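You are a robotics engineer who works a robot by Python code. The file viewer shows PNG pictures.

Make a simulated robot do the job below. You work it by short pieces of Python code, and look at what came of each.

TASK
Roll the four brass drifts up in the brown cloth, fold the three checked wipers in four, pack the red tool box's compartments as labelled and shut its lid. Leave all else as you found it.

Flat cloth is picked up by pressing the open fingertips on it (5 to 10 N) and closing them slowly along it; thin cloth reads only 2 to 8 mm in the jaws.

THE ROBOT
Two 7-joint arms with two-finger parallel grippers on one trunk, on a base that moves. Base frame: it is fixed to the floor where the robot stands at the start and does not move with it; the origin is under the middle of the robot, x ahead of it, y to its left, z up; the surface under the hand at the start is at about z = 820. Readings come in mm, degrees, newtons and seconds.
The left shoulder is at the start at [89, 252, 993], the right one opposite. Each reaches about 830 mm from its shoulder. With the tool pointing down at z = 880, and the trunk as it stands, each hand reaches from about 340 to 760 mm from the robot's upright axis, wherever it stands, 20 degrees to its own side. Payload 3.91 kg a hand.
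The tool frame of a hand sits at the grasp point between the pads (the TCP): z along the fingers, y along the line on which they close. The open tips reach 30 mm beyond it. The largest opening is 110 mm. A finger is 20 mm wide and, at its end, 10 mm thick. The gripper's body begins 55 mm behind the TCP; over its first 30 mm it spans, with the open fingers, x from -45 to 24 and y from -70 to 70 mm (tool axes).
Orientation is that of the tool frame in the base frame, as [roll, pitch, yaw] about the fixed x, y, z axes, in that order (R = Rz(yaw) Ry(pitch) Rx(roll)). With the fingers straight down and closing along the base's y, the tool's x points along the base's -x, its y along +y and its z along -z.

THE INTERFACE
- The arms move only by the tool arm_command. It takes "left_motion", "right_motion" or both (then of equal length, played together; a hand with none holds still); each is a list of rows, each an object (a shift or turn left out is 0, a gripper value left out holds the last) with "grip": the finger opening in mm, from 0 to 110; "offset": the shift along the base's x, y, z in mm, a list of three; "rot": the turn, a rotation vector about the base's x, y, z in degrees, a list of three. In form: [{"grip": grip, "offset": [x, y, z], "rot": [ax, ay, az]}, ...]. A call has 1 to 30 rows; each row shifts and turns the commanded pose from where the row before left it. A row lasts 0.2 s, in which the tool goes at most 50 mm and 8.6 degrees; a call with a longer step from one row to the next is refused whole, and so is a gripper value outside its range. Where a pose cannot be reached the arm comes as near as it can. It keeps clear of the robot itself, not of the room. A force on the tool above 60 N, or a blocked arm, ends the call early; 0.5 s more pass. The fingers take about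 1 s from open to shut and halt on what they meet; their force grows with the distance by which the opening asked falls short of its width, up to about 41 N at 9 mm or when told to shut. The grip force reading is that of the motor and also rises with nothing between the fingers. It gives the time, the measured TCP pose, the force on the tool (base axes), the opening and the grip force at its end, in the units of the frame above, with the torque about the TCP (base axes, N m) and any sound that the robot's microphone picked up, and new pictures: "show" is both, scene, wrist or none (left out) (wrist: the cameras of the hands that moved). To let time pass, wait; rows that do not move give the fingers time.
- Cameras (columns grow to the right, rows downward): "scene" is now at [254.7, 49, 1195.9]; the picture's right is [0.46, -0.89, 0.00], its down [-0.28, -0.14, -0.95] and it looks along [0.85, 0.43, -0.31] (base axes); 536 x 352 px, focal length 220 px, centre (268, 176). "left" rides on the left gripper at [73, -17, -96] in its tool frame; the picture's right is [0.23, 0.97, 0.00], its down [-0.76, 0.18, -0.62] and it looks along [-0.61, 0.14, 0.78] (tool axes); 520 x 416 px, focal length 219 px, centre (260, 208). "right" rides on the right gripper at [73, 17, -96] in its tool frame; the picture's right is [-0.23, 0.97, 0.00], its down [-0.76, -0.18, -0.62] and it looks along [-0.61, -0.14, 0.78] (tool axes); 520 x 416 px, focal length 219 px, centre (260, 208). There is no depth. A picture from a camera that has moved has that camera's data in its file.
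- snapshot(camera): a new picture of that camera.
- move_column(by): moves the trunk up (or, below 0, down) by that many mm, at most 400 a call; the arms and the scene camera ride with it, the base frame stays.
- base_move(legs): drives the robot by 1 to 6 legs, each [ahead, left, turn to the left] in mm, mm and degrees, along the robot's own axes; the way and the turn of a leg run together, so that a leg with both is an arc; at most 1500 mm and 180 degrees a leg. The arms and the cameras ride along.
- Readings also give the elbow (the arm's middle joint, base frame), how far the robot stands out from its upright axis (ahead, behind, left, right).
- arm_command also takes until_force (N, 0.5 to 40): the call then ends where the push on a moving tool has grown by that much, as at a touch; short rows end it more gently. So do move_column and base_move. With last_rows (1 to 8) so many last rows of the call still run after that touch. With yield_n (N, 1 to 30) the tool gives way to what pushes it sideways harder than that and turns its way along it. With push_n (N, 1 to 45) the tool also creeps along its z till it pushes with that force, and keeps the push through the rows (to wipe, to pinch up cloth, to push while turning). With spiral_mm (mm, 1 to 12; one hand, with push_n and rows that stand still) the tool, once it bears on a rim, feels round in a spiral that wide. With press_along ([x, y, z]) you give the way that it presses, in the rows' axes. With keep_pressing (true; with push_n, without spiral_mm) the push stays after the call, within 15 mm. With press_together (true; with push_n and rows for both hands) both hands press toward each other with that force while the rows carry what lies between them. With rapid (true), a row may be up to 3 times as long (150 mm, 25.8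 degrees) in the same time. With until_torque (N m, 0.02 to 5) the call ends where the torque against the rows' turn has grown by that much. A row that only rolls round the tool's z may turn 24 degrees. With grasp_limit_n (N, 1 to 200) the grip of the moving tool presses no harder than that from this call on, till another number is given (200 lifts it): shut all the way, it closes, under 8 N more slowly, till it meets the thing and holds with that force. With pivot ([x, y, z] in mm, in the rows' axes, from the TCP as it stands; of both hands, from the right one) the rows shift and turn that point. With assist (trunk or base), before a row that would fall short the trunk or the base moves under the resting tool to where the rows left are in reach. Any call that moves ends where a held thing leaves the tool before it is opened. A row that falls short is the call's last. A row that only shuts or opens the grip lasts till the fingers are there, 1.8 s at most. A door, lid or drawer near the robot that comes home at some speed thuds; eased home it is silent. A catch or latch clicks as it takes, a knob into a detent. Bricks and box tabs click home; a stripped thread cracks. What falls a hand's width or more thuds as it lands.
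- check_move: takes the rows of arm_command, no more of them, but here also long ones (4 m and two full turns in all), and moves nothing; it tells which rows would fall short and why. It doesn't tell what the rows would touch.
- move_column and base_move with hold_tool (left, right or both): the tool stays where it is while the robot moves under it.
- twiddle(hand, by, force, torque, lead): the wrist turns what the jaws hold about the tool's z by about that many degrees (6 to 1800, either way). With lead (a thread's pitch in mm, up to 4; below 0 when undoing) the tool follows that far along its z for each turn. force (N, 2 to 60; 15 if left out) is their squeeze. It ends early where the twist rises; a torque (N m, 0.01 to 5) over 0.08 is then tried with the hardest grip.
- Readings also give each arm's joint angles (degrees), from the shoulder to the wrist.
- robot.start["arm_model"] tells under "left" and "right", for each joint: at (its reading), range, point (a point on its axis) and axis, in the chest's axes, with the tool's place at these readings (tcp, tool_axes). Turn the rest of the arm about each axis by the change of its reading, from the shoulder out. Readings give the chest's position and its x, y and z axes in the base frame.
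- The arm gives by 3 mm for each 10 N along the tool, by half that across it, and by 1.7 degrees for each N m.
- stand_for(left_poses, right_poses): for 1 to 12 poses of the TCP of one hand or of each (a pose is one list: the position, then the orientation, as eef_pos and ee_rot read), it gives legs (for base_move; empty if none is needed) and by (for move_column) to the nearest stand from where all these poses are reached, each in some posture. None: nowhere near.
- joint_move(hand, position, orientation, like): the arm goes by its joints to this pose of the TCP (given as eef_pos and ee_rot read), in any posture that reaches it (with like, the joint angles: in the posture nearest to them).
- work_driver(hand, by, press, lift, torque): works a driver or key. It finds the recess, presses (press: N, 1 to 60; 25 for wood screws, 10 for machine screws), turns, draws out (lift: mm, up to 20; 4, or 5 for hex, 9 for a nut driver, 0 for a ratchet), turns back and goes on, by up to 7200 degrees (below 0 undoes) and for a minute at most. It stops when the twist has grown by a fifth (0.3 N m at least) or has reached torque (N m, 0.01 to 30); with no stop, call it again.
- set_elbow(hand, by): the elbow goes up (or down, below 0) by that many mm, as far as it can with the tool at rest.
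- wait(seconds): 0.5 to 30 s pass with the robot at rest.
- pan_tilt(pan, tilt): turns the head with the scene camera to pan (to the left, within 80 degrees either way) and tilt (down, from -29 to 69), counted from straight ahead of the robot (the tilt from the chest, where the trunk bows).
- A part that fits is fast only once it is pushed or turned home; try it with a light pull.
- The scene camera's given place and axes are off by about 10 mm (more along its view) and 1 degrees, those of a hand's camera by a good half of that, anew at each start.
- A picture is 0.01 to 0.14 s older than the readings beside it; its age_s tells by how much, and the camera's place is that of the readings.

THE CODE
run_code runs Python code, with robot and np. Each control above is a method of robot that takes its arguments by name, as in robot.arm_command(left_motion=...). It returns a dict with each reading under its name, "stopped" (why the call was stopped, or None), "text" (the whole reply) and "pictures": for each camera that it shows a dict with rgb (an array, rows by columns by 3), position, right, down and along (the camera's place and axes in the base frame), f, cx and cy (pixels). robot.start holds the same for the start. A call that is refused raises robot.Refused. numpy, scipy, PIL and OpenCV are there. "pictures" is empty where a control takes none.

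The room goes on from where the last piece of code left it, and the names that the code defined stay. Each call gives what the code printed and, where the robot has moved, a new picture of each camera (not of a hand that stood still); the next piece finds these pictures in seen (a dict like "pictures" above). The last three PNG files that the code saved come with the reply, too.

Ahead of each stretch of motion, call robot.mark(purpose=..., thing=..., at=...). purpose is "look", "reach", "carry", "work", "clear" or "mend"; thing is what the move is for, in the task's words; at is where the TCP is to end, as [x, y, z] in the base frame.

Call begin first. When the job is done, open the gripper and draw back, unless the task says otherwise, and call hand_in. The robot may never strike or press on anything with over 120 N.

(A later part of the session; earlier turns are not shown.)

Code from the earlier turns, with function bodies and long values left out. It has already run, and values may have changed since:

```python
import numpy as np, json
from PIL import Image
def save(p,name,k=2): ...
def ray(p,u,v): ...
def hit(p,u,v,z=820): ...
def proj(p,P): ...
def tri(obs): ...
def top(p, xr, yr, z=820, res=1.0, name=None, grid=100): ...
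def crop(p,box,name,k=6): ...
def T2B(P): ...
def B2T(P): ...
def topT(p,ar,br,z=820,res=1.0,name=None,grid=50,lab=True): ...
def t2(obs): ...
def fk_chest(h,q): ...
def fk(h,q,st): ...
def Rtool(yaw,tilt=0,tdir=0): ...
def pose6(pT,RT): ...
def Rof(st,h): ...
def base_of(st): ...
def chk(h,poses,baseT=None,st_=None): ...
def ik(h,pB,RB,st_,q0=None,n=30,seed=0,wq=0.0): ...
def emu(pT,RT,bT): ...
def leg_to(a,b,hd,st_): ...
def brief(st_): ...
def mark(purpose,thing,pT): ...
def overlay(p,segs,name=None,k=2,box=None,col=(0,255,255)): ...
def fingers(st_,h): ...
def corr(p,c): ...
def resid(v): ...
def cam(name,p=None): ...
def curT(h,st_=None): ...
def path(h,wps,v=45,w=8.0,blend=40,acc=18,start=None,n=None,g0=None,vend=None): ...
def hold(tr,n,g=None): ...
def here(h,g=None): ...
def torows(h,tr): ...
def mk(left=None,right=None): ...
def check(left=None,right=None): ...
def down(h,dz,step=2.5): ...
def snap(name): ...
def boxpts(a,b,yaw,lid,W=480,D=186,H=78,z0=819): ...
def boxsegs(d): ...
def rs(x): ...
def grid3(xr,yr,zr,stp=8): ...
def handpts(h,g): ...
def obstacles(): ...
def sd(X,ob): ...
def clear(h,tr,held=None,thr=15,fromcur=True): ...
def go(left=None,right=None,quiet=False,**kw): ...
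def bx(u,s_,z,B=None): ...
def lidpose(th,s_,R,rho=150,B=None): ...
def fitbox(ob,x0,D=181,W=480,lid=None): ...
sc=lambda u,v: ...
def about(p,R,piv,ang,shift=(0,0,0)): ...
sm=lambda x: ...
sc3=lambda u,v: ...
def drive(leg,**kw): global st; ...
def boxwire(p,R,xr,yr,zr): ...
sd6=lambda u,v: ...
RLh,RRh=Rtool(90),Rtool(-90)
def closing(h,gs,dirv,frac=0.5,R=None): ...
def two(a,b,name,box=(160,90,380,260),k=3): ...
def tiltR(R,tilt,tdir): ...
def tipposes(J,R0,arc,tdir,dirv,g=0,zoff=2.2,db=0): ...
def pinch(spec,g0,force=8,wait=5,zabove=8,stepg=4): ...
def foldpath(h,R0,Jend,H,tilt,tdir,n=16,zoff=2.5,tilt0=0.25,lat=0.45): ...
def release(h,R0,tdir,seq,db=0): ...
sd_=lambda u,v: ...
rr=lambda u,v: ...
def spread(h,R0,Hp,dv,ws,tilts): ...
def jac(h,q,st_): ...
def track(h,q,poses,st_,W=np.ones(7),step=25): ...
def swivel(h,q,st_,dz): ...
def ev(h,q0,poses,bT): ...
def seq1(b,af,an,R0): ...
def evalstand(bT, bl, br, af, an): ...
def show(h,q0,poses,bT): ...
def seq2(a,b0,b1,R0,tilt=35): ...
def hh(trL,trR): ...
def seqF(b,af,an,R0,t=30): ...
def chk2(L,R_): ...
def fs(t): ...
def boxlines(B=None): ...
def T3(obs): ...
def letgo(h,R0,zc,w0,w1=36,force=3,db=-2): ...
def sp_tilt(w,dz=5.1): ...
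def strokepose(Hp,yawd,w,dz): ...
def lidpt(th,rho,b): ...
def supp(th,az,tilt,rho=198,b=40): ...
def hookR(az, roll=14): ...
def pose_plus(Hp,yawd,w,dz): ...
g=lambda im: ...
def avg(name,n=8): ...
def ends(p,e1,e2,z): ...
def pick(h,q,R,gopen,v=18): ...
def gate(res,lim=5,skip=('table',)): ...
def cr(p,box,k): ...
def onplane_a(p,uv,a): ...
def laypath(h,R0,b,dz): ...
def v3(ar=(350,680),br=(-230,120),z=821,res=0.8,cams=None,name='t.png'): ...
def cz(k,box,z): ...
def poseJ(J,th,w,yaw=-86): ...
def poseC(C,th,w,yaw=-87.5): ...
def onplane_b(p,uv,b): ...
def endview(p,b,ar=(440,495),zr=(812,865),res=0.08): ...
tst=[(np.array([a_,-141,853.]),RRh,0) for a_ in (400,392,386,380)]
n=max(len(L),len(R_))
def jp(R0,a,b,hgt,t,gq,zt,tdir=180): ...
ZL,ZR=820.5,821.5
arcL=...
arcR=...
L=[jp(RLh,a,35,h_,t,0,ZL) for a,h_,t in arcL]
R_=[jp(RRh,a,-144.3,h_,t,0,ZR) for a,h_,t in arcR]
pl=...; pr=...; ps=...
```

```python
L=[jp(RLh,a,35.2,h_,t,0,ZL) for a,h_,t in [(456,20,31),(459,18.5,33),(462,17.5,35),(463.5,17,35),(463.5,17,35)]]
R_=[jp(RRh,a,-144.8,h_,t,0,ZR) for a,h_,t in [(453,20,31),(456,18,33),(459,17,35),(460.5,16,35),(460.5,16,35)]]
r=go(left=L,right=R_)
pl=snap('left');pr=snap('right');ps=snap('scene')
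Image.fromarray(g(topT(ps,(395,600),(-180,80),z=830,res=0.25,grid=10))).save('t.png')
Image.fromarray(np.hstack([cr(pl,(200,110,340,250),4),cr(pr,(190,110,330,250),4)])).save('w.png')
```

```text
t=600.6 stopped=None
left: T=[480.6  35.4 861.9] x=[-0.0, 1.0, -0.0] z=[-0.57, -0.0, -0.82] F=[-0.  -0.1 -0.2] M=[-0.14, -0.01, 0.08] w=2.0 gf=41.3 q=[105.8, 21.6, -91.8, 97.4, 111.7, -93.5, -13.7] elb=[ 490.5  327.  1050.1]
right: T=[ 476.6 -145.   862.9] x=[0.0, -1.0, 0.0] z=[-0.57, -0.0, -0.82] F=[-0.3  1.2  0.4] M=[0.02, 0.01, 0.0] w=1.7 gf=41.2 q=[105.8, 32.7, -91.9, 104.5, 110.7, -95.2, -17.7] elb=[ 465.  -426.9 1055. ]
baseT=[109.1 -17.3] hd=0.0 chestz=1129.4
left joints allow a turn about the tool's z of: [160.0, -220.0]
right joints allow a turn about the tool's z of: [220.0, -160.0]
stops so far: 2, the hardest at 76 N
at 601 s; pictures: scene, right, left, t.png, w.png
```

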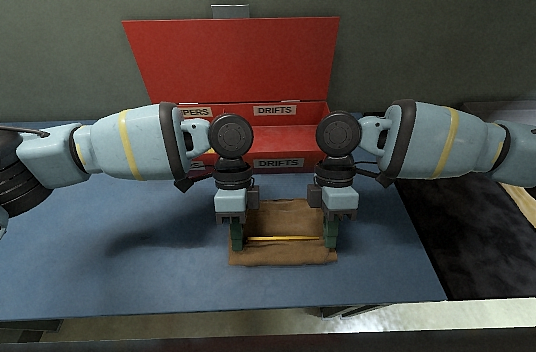

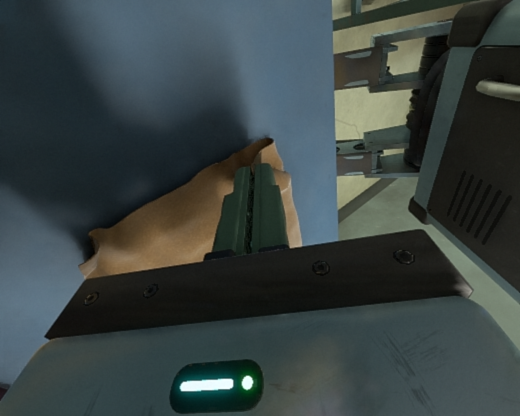

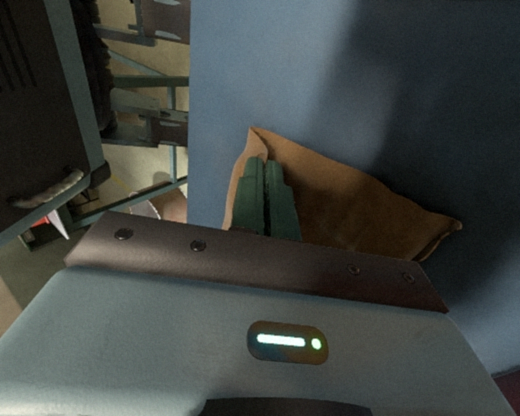

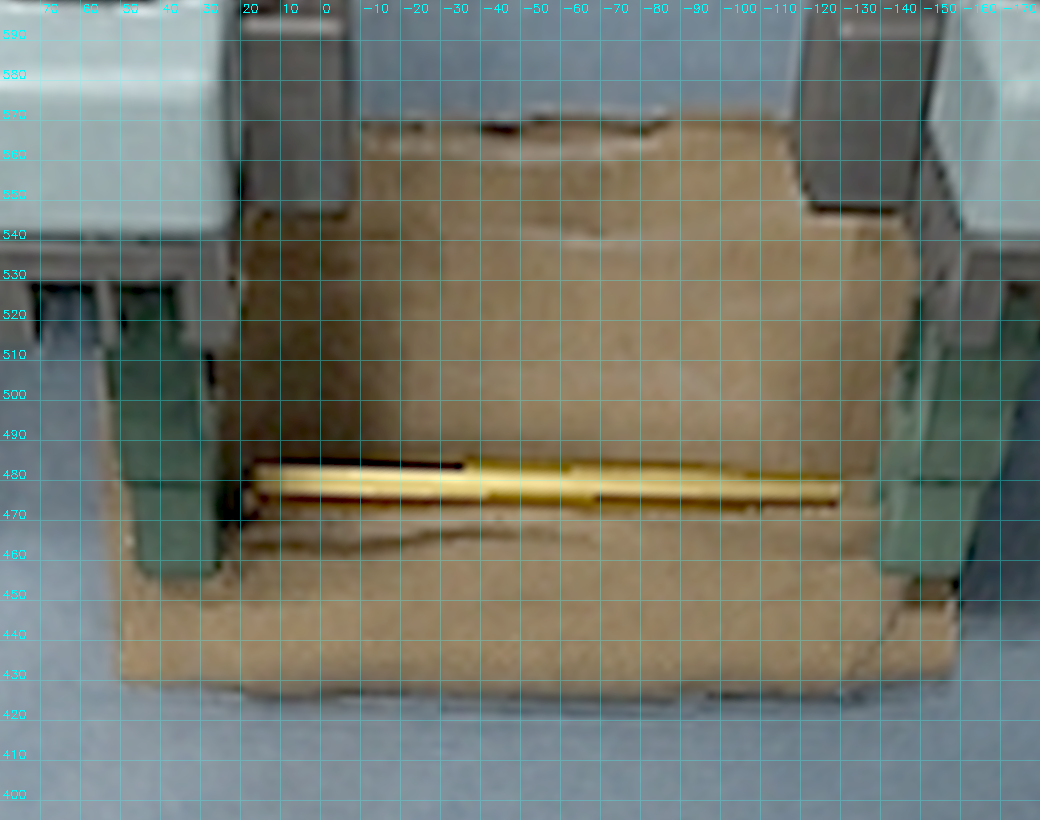

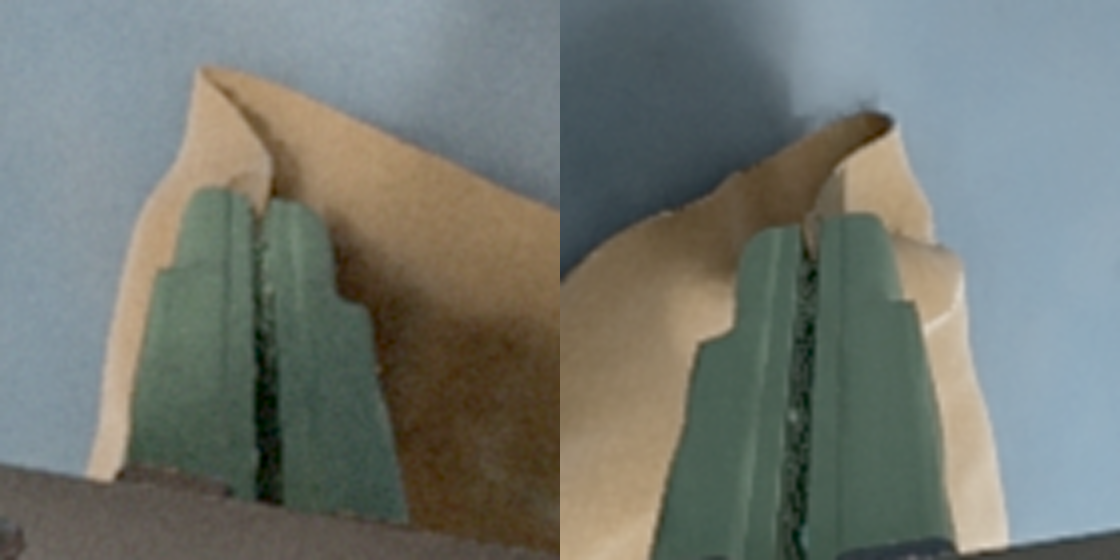

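```python
trs={}
for h,R0,a0,b,h0,zt,end in (('left',RLh,463.5,35.6,17,ZL,(568,37,870)),('right',RRh,460.5,-145,16,ZR,(564,-140,871))):
    tr=[jp(R0,a0+x,b,h0+dz,35,gq,zt) for x,dz,gq in [(0,0,0),(2,0,14),(5,-1,14),(10,-2.5,14),(16,-4,14),(22,-4.5,14),(29,-3,14),(38,3,14)]]
    tr+=path(h,[((end[0]-22,end[1],884),tiltR(R0,12,180),20),(end,R0,24)],start=tr[-1][:2],g0=14,v=20,acc=8,n=7)
    trs[h]=tr
print([len(v) for v in trs.values()],min(hh(trs['left'],trs['right'])))
gate(clear('left',trs['left']));gate(clear('right',trs['right']))
if check(**trs):
    mark('reach','far edge of the brown cloth',(568,37,849))
    r=go(**trs)
    pl=snap('left');pr=snap('right');ps=snap('scene')
    Image.fromarray(g(np.hstack([topT(pl,(400,610),(-30,70),z=821,res=0.28,grid=10),topT(ps,(400,610),(-175,70),z=828,res=0.28,grid=10),topT(pr,(400,610),(-175,-75),z=821,res=0.28,grid=10)]))).save('t.png')
```

```text
[15, 15] 47
left clearance: {'fing-table': (5.2, 6)}
right clearance: {'fing-table': (5.2, 6)}
rows 15 every row is in reach
t=604.1 stopped=None
left: T=[568.7  37.2 870. ] x=[0.0, 1.0, 0.0] z=[0.0, 0.0, -1.0] F=[-0.1  0.8  0. ] M=[-0.09, -0.06, 0.01] w=24.8 gf=0.1 q=[114.1, 23.1, -95.2, 104.3, 84.5, -84.5, -8.3] elb=[ 494.6  334.8 1093.1]
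right: T=[ 564.8 -140.8  870.1] x=[-0.0, -1.0, 0.01] z=[-0.0, -0.01, -1.0] F=[ 0.2  0.  -0.1] M=[-0.01, 0.04, 0.01] w=23.8 gf=0.1 q=[112.7, 33.6, -93.6, 110.5, 83.3, -85.7, -12.6] elb=[ 468.8 -431.5 1088.1]
baseT=[109.2 -17.2] hd=0.0 chestz=1128.1
left joints allow a turn about the tool's z of: [160.0, -180.0]
right joints allow a turn about the tool's z of: [180.0, -160.0]
stops so far: 2, the hardest at 76 N
at 604 s; pictures: scene, right, left, t.png
```

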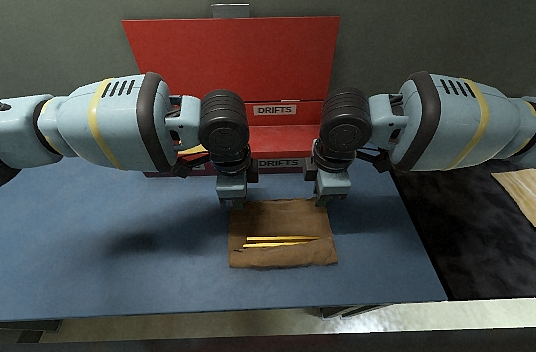

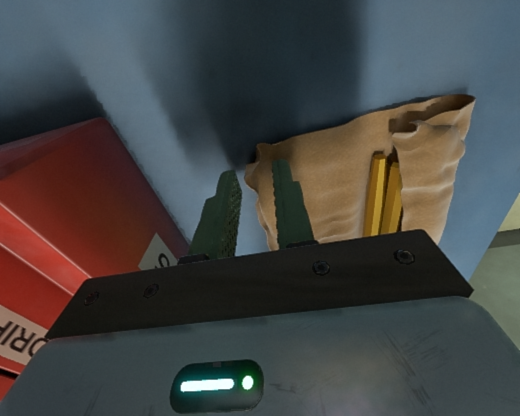

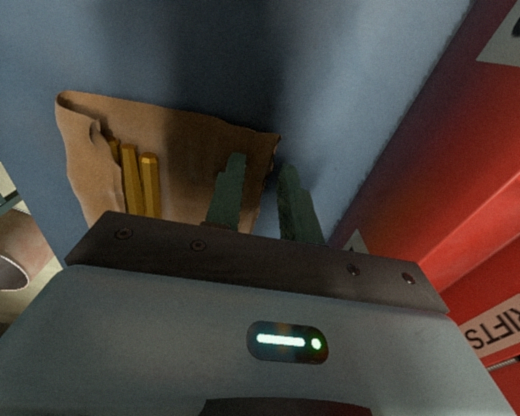

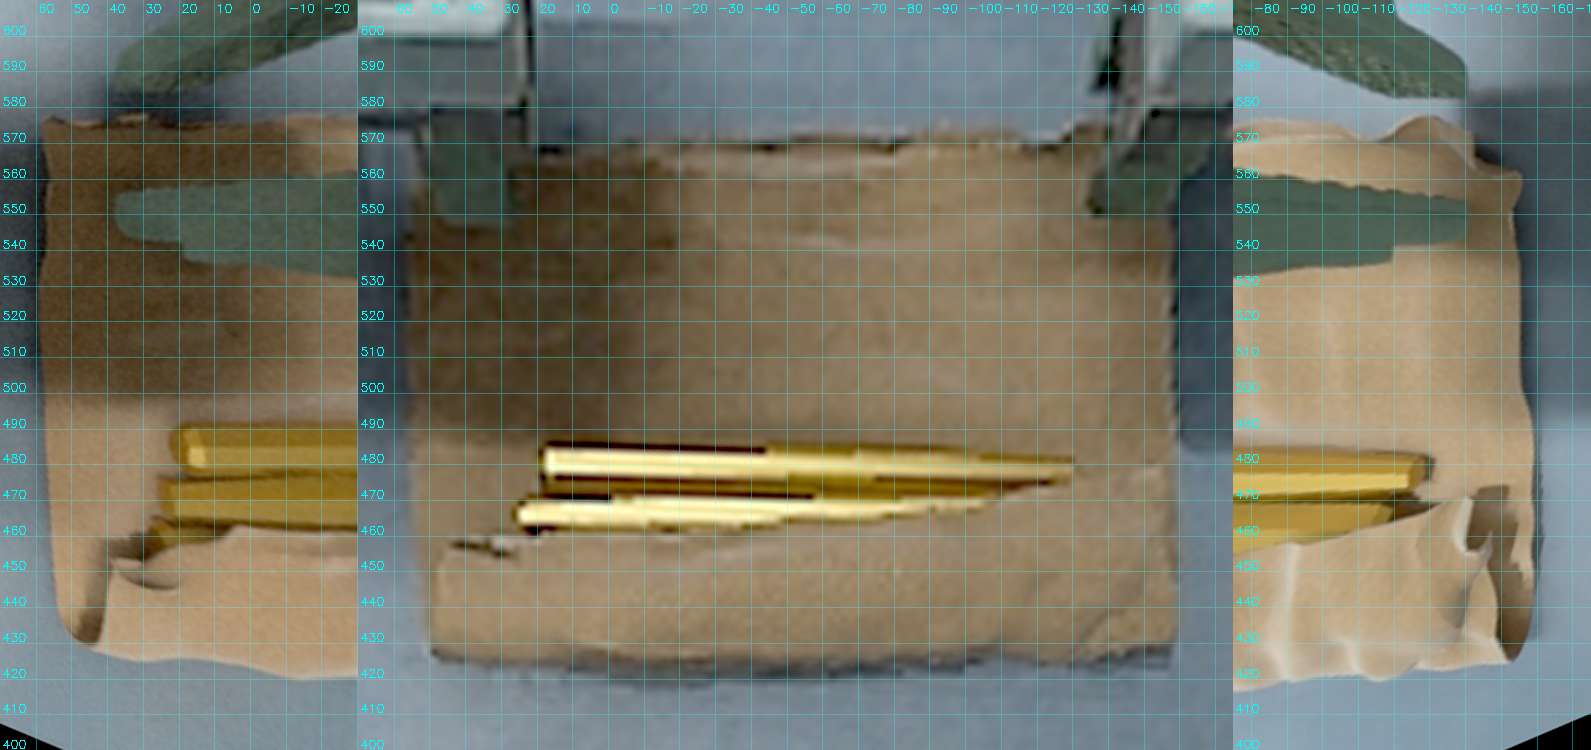

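```python
pl=avg('left',5);pr=avg('right',5)
Image.fromarray(cr(pl,(40,75,320,235),4)).save('l.png')
Image.fromarray(cr(pr,(210,80,490,250),4)).save('r.png')
```

```text
at 604 s; pictures: l.png, r.png
```

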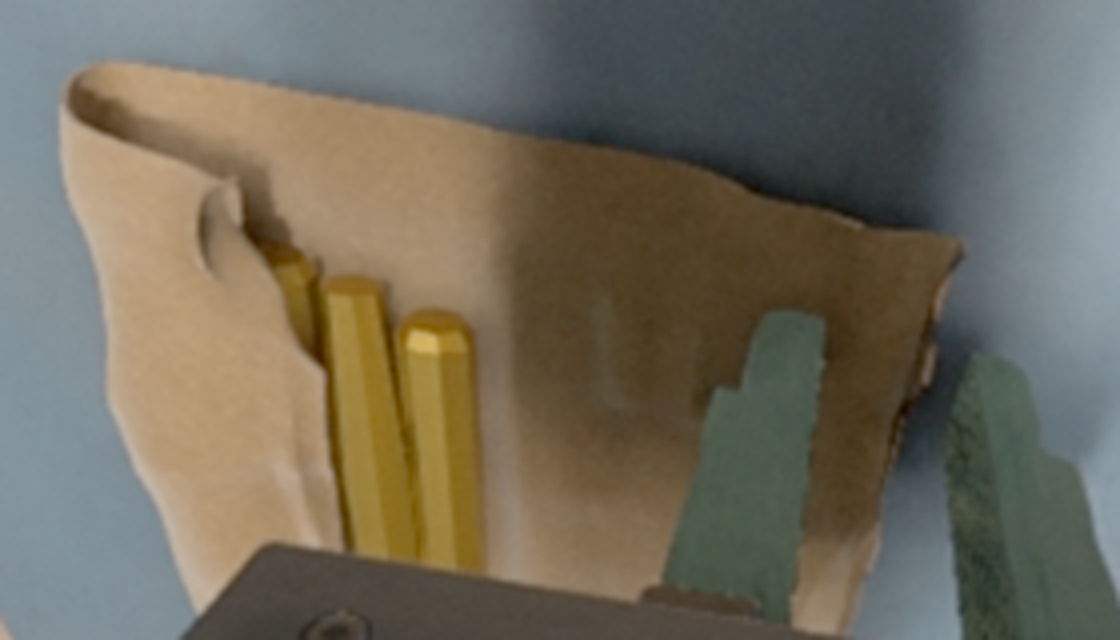

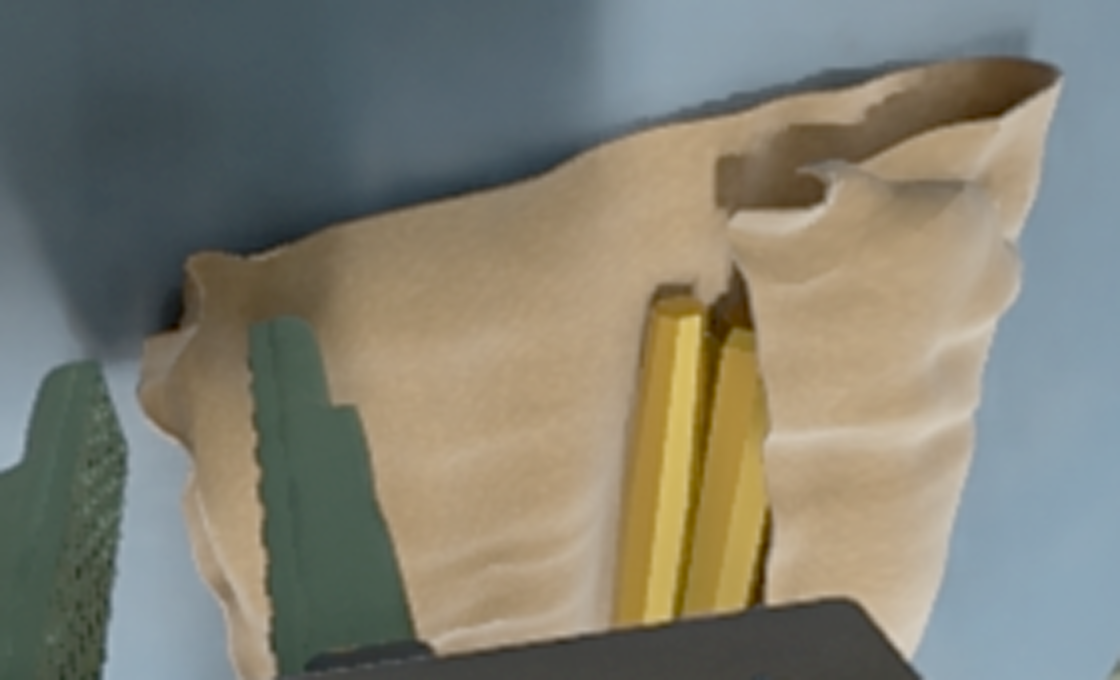

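```python
mark('work','far edge of the brown cloth',(553,37,849))
r=pinch({'left':((561,36),RLh,(-1,0,0)),'right':((557,-135),RRh,(-1,0,0))},21,force=8,stepg=4,wait=4)
pr=snap('right');pl=snap('left')
Image.fromarray(np.hstack([cr(pl,(200,110,340,250),4),cr(pr,(190,110,330,250),4)])).save('w.png')
```

```text
t=606.9 stopped=None
left: T=[552.9  35.6 849.2] x=[0.0, 1.0, 0.0] z=[-0.0, 0.0, -1.0] F=[1.5 0.6 7. ] M=[-0.01, -0.12, -0.01] w=1.7 gf=41.0 q=[111.8, 23.1, -96.4, 106.3, 81.8, -83.4, -5.9] elb=[ 493.4  334.4 1079.9]
right: T=[ 549.7 -134.1  850. ] x=[-0.0, -1.0, -0.0] z=[0.01, 0.0, -1.0] F=[2.2 1.1 9.2] M=[-0.07, 0.01, 0.01] w=1.7 gf=41.1 q=[110.2, 33.4, -94.6, 112.9, 79.9, -84.1, -9.7] elb=[ 468.  -430.1 1074.9]
baseT=[109.2 -17.2] hd=0.0 chestz=1128.2
left joints allow a turn about the tool's z of: [160.0, -180.0]
right joints allow a turn about the tool's z of: [180.0, -160.0]
stops so far: 2, the hardest at 76 N
at 607 s; pictures: scene, right, left, w.png
```

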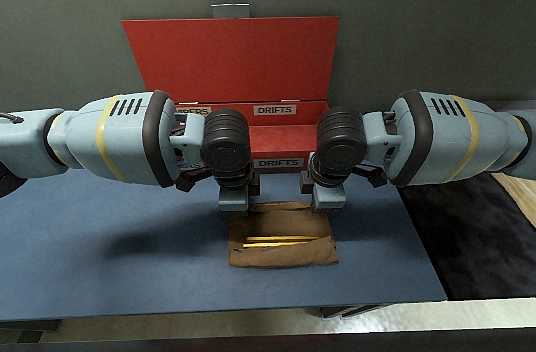

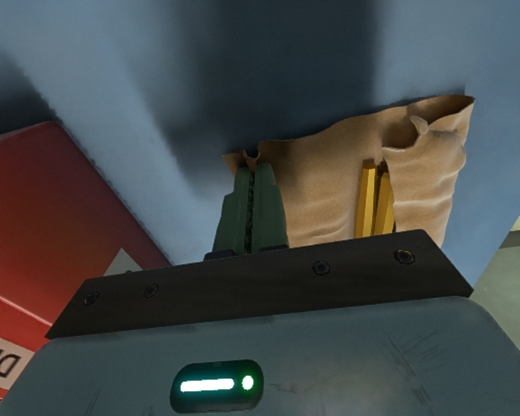

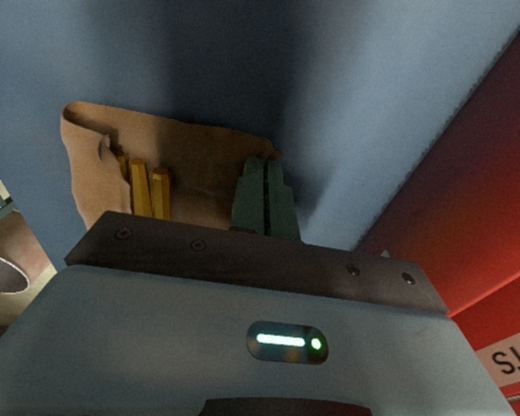

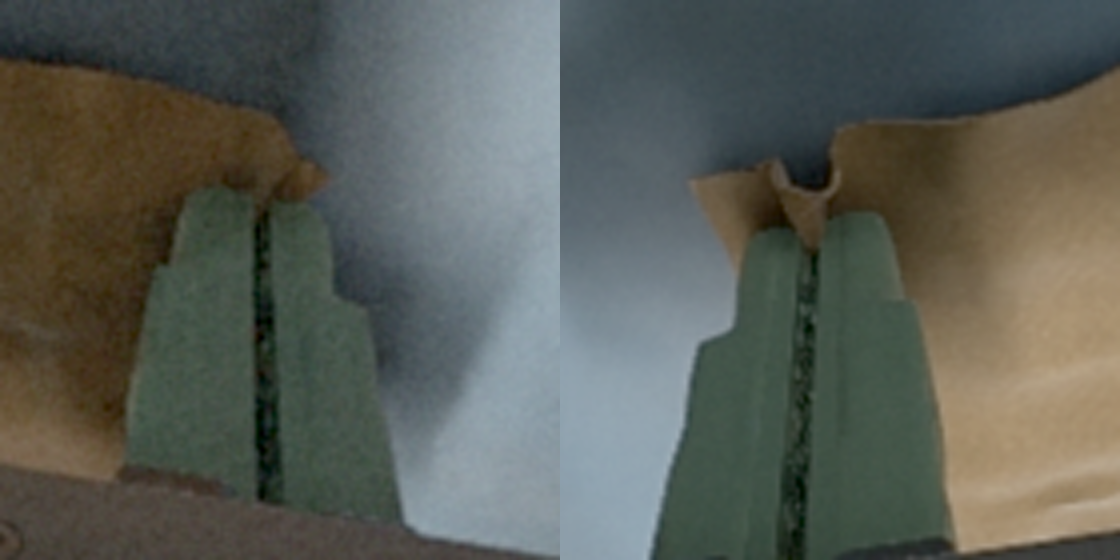

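```python
def arcpts(a0,rad,ths): return [(a0+rad*np.cos(np.radians(t)),rad*np.sin(np.radians(t))) for t in ths]
ths=[3,9,18,30,43,56,68,78,85]
PL=arcpts(488,64,ths)+[(489.5,66),(486.5,69),(484,72),(482,74.5),(481,76)]
PR=arcpts(482.5,66.5,ths)+[(484.5,68.5),(481.5,71.5),(479,74.5),(477,77),(476,78.5)]
L=[jp(RLh,a,36+min(1.5,i*0.4),h_+2.2,0,0,ZL) for i,(a,h_) in enumerate(PL)];R_=[jp(RRh,a,-134.5-min(1.5,i*0.4),h_+2.6,0,0,ZR) for i,(a,h_) in enumerate(PR)]
if check(left=L,right=R_):
    mark('work','brown cloth',L[-1][0])
    r=go(left=L+hold(L,1),right=R_+hold(R_,1))
    pl=snap('left');pr=snap('right');ps=snap('scene')
    Image.fromarray(cr(ps,(220,195,350,285),8)).save('s.png')
    Image.fromarray(np.hstack([cr(pl,(170,80,310,230),4),cr(pr,(200,80,340,230),4)])).save('w.png')
```

```text
rows 14 every row is in reach
t=610.3 stopped=None
left: T=[480.2  37.7 925.2] x=[0.0, 1.0, -0.0] z=[-0.0, -0.0, -1.0] F=[ 0.  -2.6 -0.5] M=[-0.13, -0.08, 0.0] w=1.7 gf=41.4 q=[117.3, 25.3, -90.1, 122.8, 89.1, -89.8, 7.7] elb=[ 491.8  346.7 1115.9]
right: T=[ 474.4 -135.5  929. ] x=[0.01, -1.0, -0.0] z=[-0.01, -0.0, -1.0] F=[ 0.5  2.9 -0.8] M=[0.06, 0.08, 0.01] w=1.7 gf=40.9 q=[116.9, 36.1, -88.9, 129.3, 89.9, -90.9, 2.9] elb=[ 462.9 -444.1 1113.9]
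baseT=[109.2 -17.2] hd=0.0 chestz=1129.9
left joints allow a turn about the tool's z of: [180.0, -160.0]
right joints allow a turn about the tool's z of: [170.0, -170.0]
stops so far: 2, the hardest at 76 N
at 610 s; pictures: scene, right, left, s.png, w.png
```

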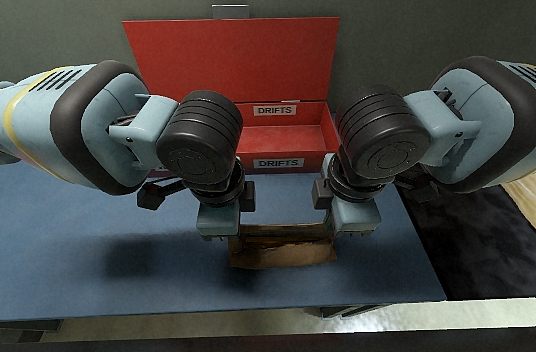

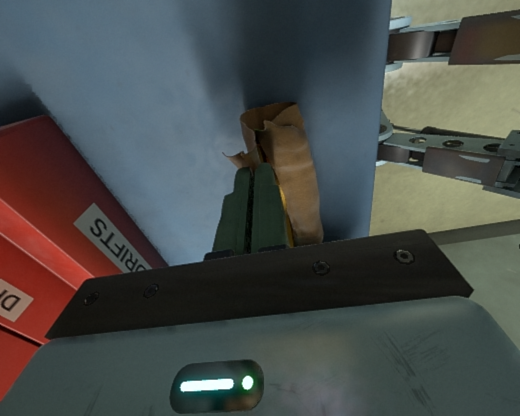

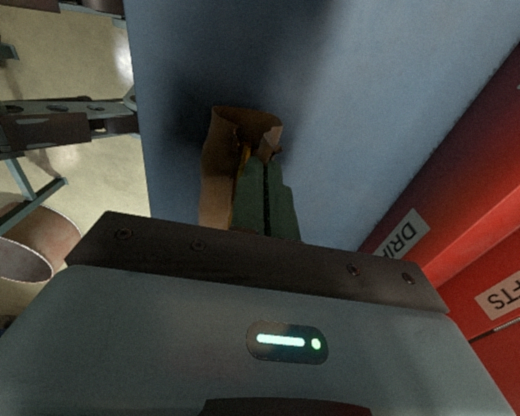

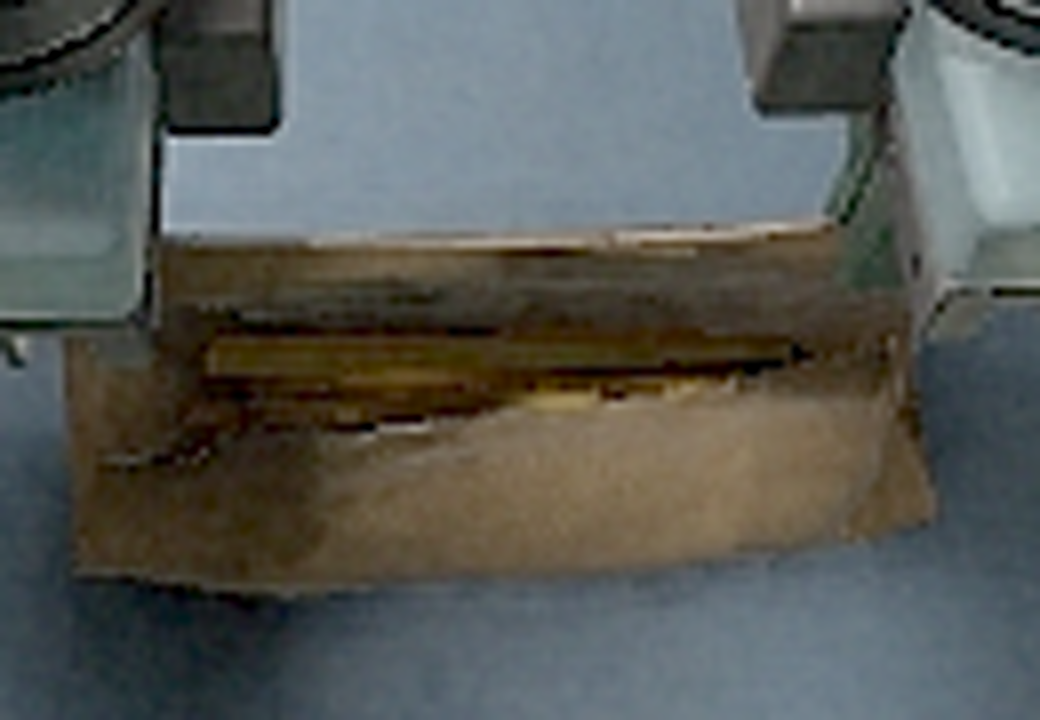

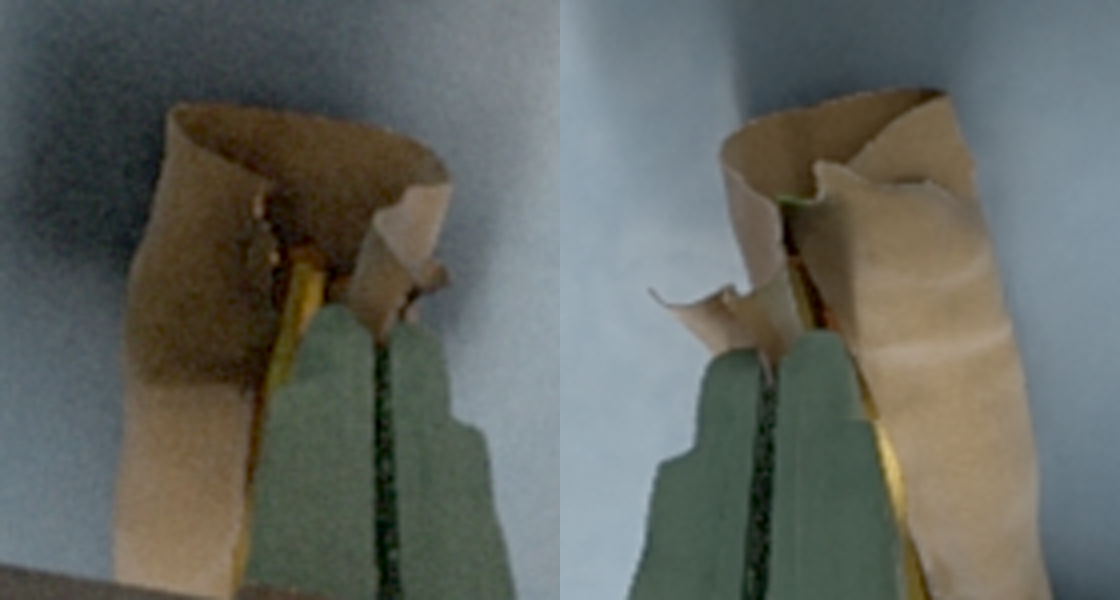

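```python
ps=avg('scene',6);pl=avg('left',5);pr=avg('right',5)
def gg(im,gam=0.5):
    im=im.astype(float);return np.clip((im/np.percentile(im,99.5))**gam*255,0,255).astype(np.uint8)
Image.fromarray(gg(topT(ps,(405,520),(-175,70),z=828,res=0.22,grid=10),0.6)).save('t.png')
print(B2T(ps['position']))
A=endview(pl,22,(410,510),(810,870),0.16);B=endview(pr,-126,(410,510),(810,870),0.16)
Image.fromarray(np.hstack([A,B])).save('w.png')
```

```text
[ 313.6  -22.4 1267. ]
at 610 s; pictures: t.png, w.png
```

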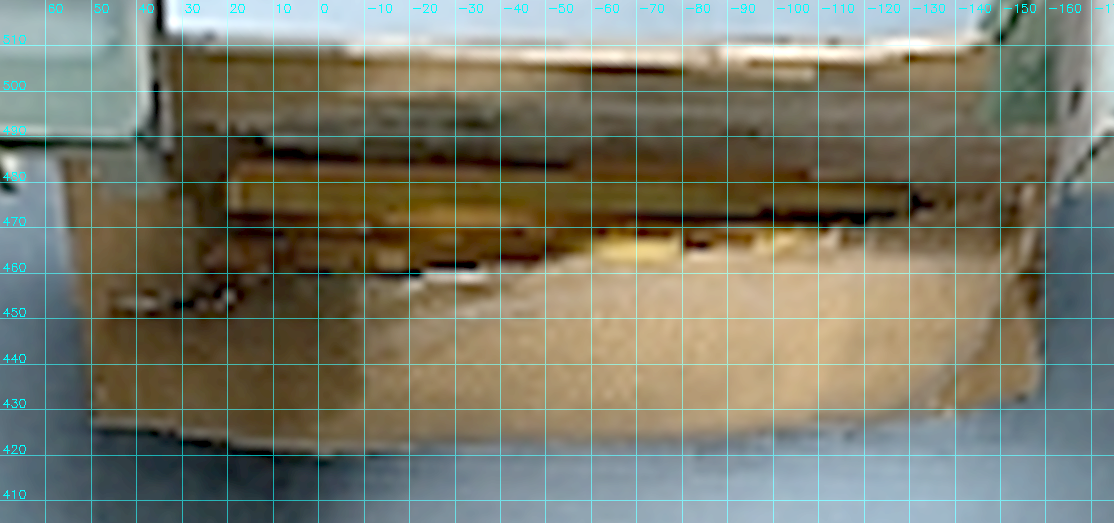

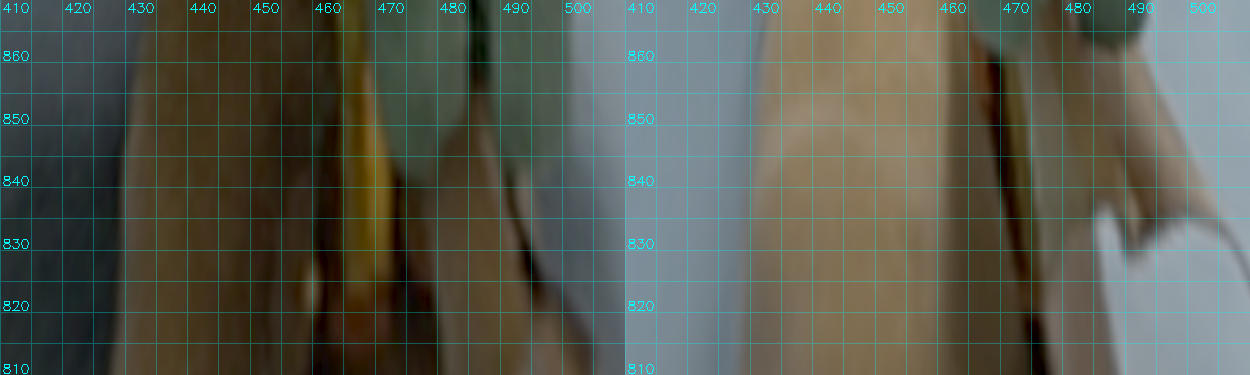

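```python
p,_=curT('left');q,_=curT('right')
L=[(p+[-0.5*i,-0.2*i,2.2*i],RLh,0) for i in range(1,6)];R_=[(q+[-0.4*i,0.2*i,2.1*i],RRh,0) for i in range(1,6)]
r=go(left=L+hold(L,2),right=R_+hold(R_,2))
ps=avg('scene',4);pl=avg('left',4);pr=avg('right',4)
Image.fromarray(gg(topT(ps,(405,520),(-175,70),z=828,res=0.22,grid=10),0.6)).save('t.png')
Image.fromarray(np.hstack([cr(pl,(170,80,310,230),4),cr(pr,(200,80,340,230),4)])).save('w.png')
```

```text
t=611.7 stopped=None
left: T=[477.8  36.7 936.2] x=[0.0, 1.0, -0.0] z=[-0.0, -0.0, -1.0] F=[-0.4 -0.8 -0.7] M=[-0.11, -0.12, 0.01] w=1.7 gf=40.8 q=[119.1, 25.1, -89.9, 123.1, 91.0, -89.8, 8.2] elb=[ 492.2  345.6 1125.8]
right: T=[ 473.3 -135.   939.3] x=[-0.0, -1.0, 0.0] z=[-0.0, 0.0, -1.0] F=[ 0.2  1.3 -0.9] M=[0.03, 0.05, 0.01] w=1.7 gf=41.4 q=[117.8, 35.9, -88.0, 129.7, 90.9, -91.6, 3.9] elb=[ 463.2 -443.1 1120. ]
baseT=[109.2 -17.2] hd=0.0 chestz=1130.2
left joints allow a turn about the tool's z of: [180.0, -160.0]
right joints allow a turn about the tool's z of: [170.0, -170.0]
stops so far: 2, the hardest at 76 N
at 612 s; pictures: scene, right, left, t.png, w.png
```

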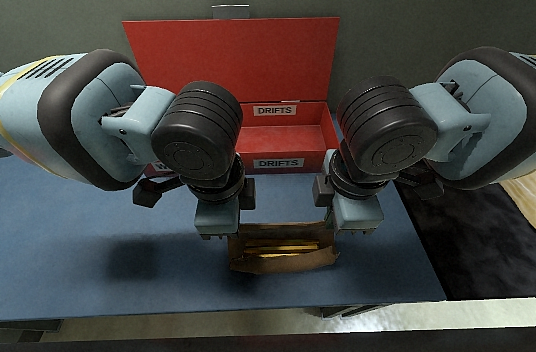

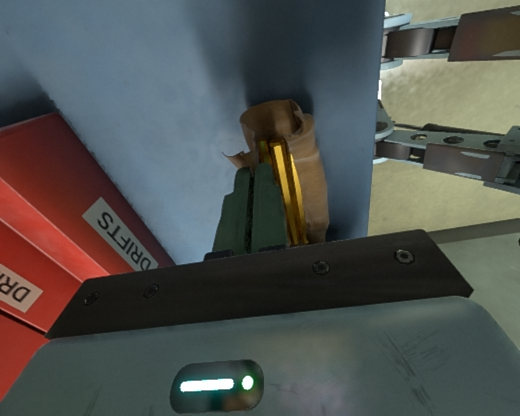

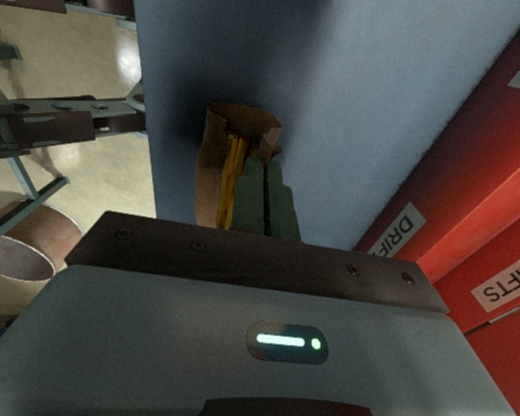

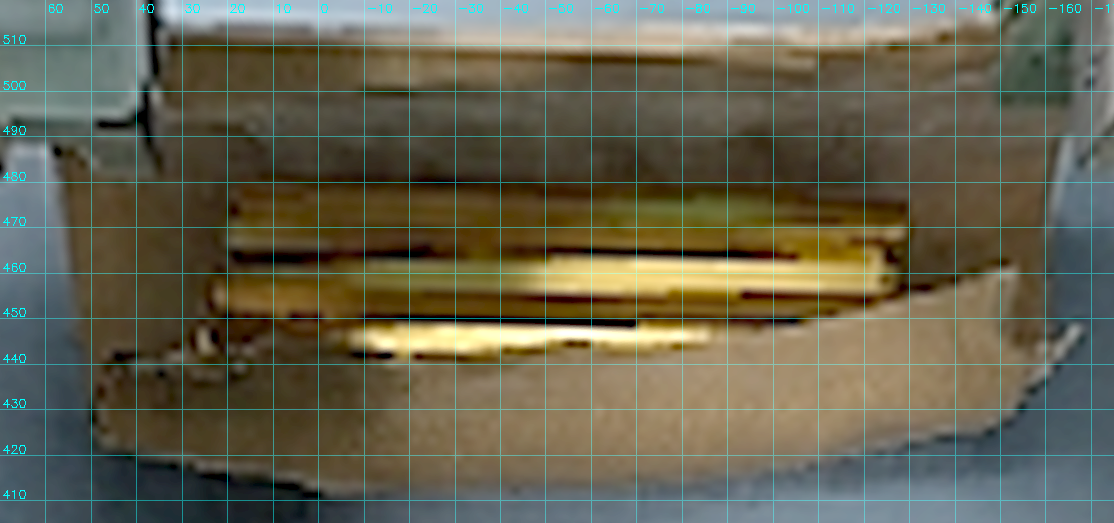

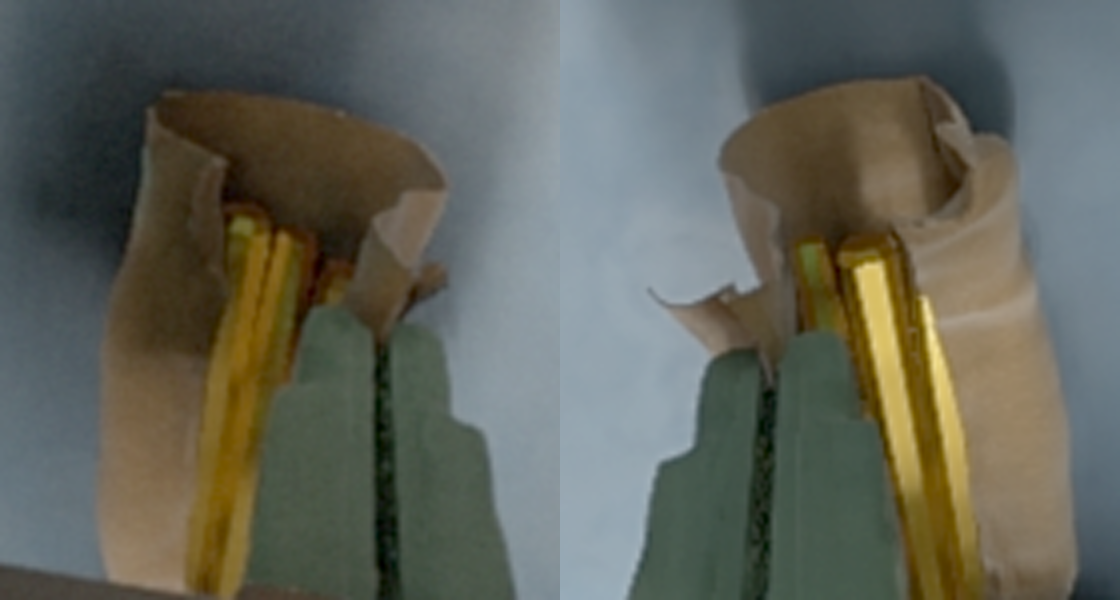

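```python
PL=[(476,84),(471,82.5),(462,80),(450,75),(437,67),(425,57),(416,46),(412,36),(412,28),(413,22),(414,19)]
L=[jp(RLh,a,36.5,h_,0,0,ZL) for a,h_ in PL];R_=[jp(RRh,a-4.5,-135,h_+1.0,0,0,ZR) for a,h_ in PL]
if check(left=L,right=R_):
    mark('work','brown cloth',L[-1][0])
    r=go(left=L+hold(L,1),right=R_+hold(R_,1))
    ps=avg('scene',3);pl=avg('left',3);pr=avg('right',3)
    Image.fromarray(gg(topT(ps,(385,520),(-175,70),z=828,res=0.22,grid=10),0.6)).save('t.png')
    Image.fromarray(np.hstack([cr(pl,(220,100,380,250),4),cr(pr,(150,100,310,250),4)])).save('w.png')
```

```text
rows 11 every row is in reach
t=614.4 stopped=None
left: T=[414.   36.4 869.4] x=[0.0, 1.0, 0.01] z=[-0.0, 0.01, -1.0] F=[-0.5 -0.4  0.1] M=[-0.1, -0.15, 0.01] w=1.7 gf=41.2 q=[112.8, 22.6, -97.8, 132.5, 79.7, -86.4, 20.7] elb=[ 494.4  331.7 1086. ]
right: T=[ 409.3 -135.1  871.5] x=[0.0, -1.0, 0.0] z=[-0.0, -0.0, -1.0] F=[0.5 0.9 0. ] M=[0.02, 0.09, 0.01] w=1.7 gf=41.5 q=[110.6, 35.0, -96.2, 140.1, 77.9, -88.1, 15.3] elb=[ 462.6 -438.8 1078. ]
baseT=[109.2 -17.2] hd=0.0 chestz=1129.1
left joints allow a turn about the tool's z of: [190.0, -160.0]
right joints allow a turn about the tool's z of: [160.0, -190.0]
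stops so far: 2, the hardest at 76 N
at 614 s; pictures: scene, right, left, t.png, w.png
```

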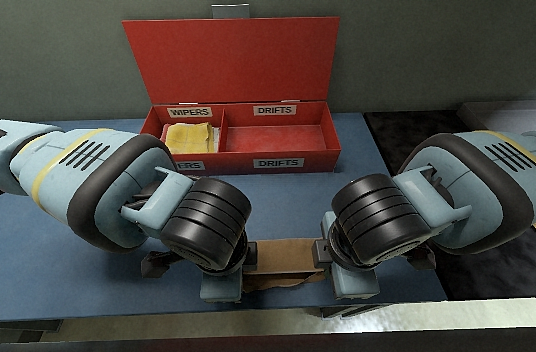

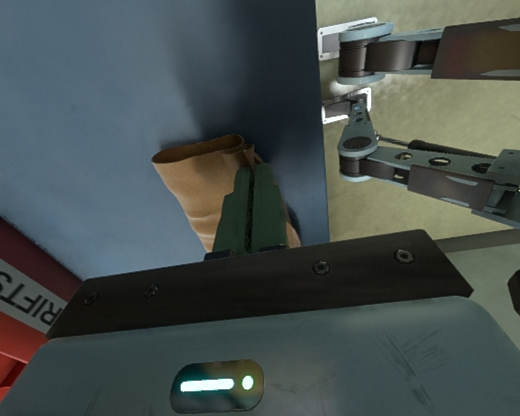

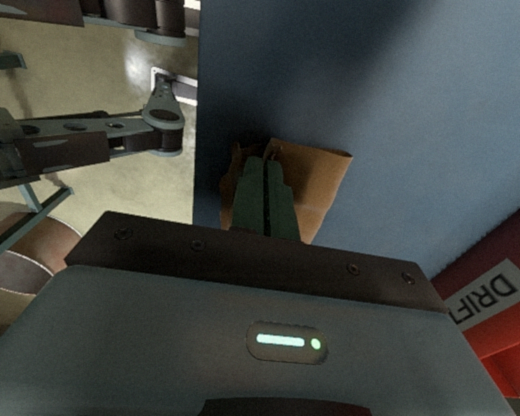

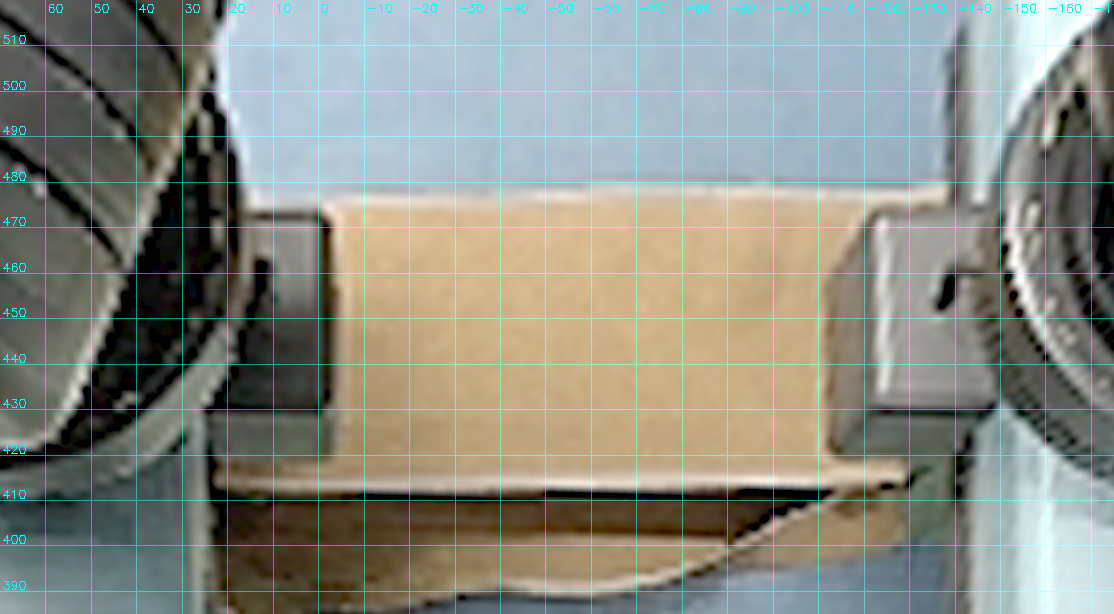

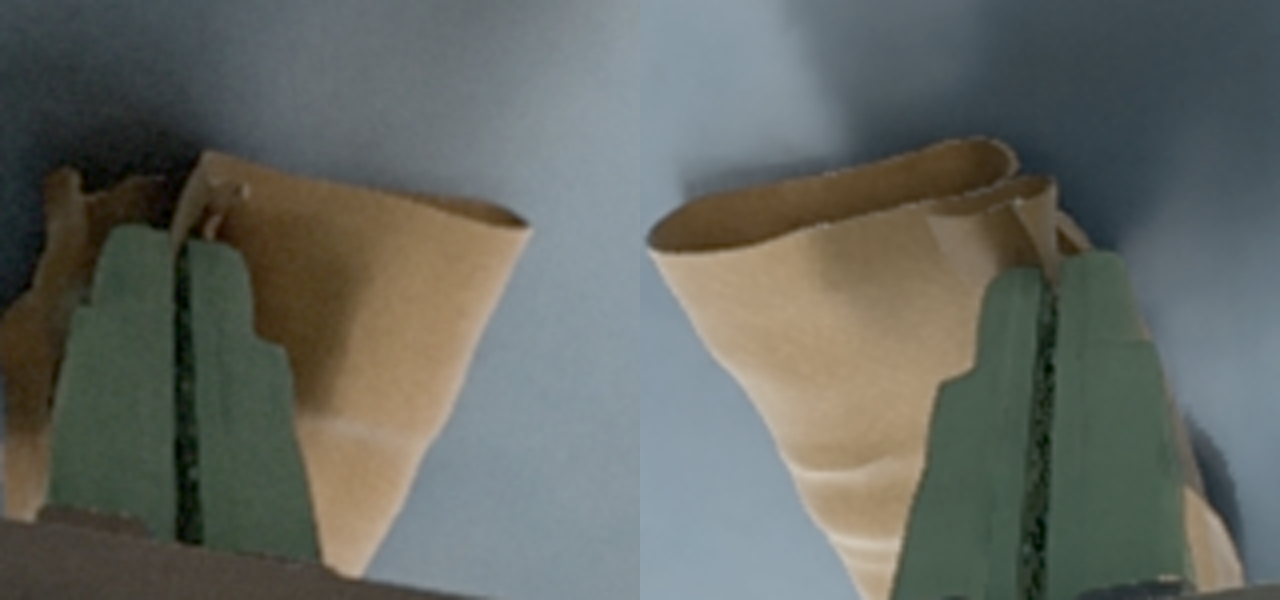

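```python
seq=[(417,21,0),(422,22,0),(427,21,0),(430,19,0),(430,18,0),(428,17.5,14),(424,16.5,15),(419,15,15),(414,13,15),(409,12,15),(404,14,16),(400,24,20),(398,36,24),(398,42,24)]
L=[jp(RLh,a,37,h_,0,gq,ZL) for a,h_,gq in seq];R_=[jp(RRh,a-3.5,-137,h_,0,gq,ZR) for a,h_,gq in seq]
if check(left=L,right=R_):
    mark('work','brown cloth',L[-1][0])
    r=go(left=L,right=R_)
    ps=avg('scene',3);pl=avg('left',3);pr=avg('right',3)
    Image.fromarray(g(np.hstack([topT(pl,(360,510),(-30,70),z=821,res=0.25,grid=10),topT(ps,(360,510),(-130,25),z=826,res=0.25,grid=10),topT(pr,(360,510),(-175,-75),z=821,res=0.25,grid=10)]))).save('t.png')
    Image.fromarray(np.hstack([cr(pl,(220,100,380,250),4),cr(pr,(150,100,310,250),4)])).save('w.png')
```

```text
rows 14 every row is in reach
t=617.7 stopped=None
left: T=[398.   37.5 892.7] x=[0.0, 1.0, -0.0] z=[-0.0, -0.0, -1.0] F=[-0.3  0.7  0.2] M=[-0.09, -0.06, 0.0] w=24.1 gf=0.0 q=[114.2, 22.3, -94.6, 136.0, 83.0, -88.3, 24.1] elb=[ 496.   330.1 1095. ]
right: T=[ 394.  -137.6  893.7] x=[-0.01, -1.0, -0.0] z=[0.0, 0.0, -1.0] F=[ 0.3 -0.3 -0.1] M=[0.03, 0.07, 0.01] w=23.4 gf=0.0 q=[112.1, 35.0, -93.1, 143.7, 81.6, -90.0, 18.9] elb=[ 463.6 -439.3 1087.2]
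baseT=[109.2 -17.2] hd=0.0 chestz=1129.1
left joints allow a turn about the tool's z of: [190.0, -150.0]
right joints allow a turn about the tool's z of: [150.0, -190.0]
stops so far: 2, the hardest at 76 N
at 618 s; pictures: scene, right, left, t.png, w.png
```

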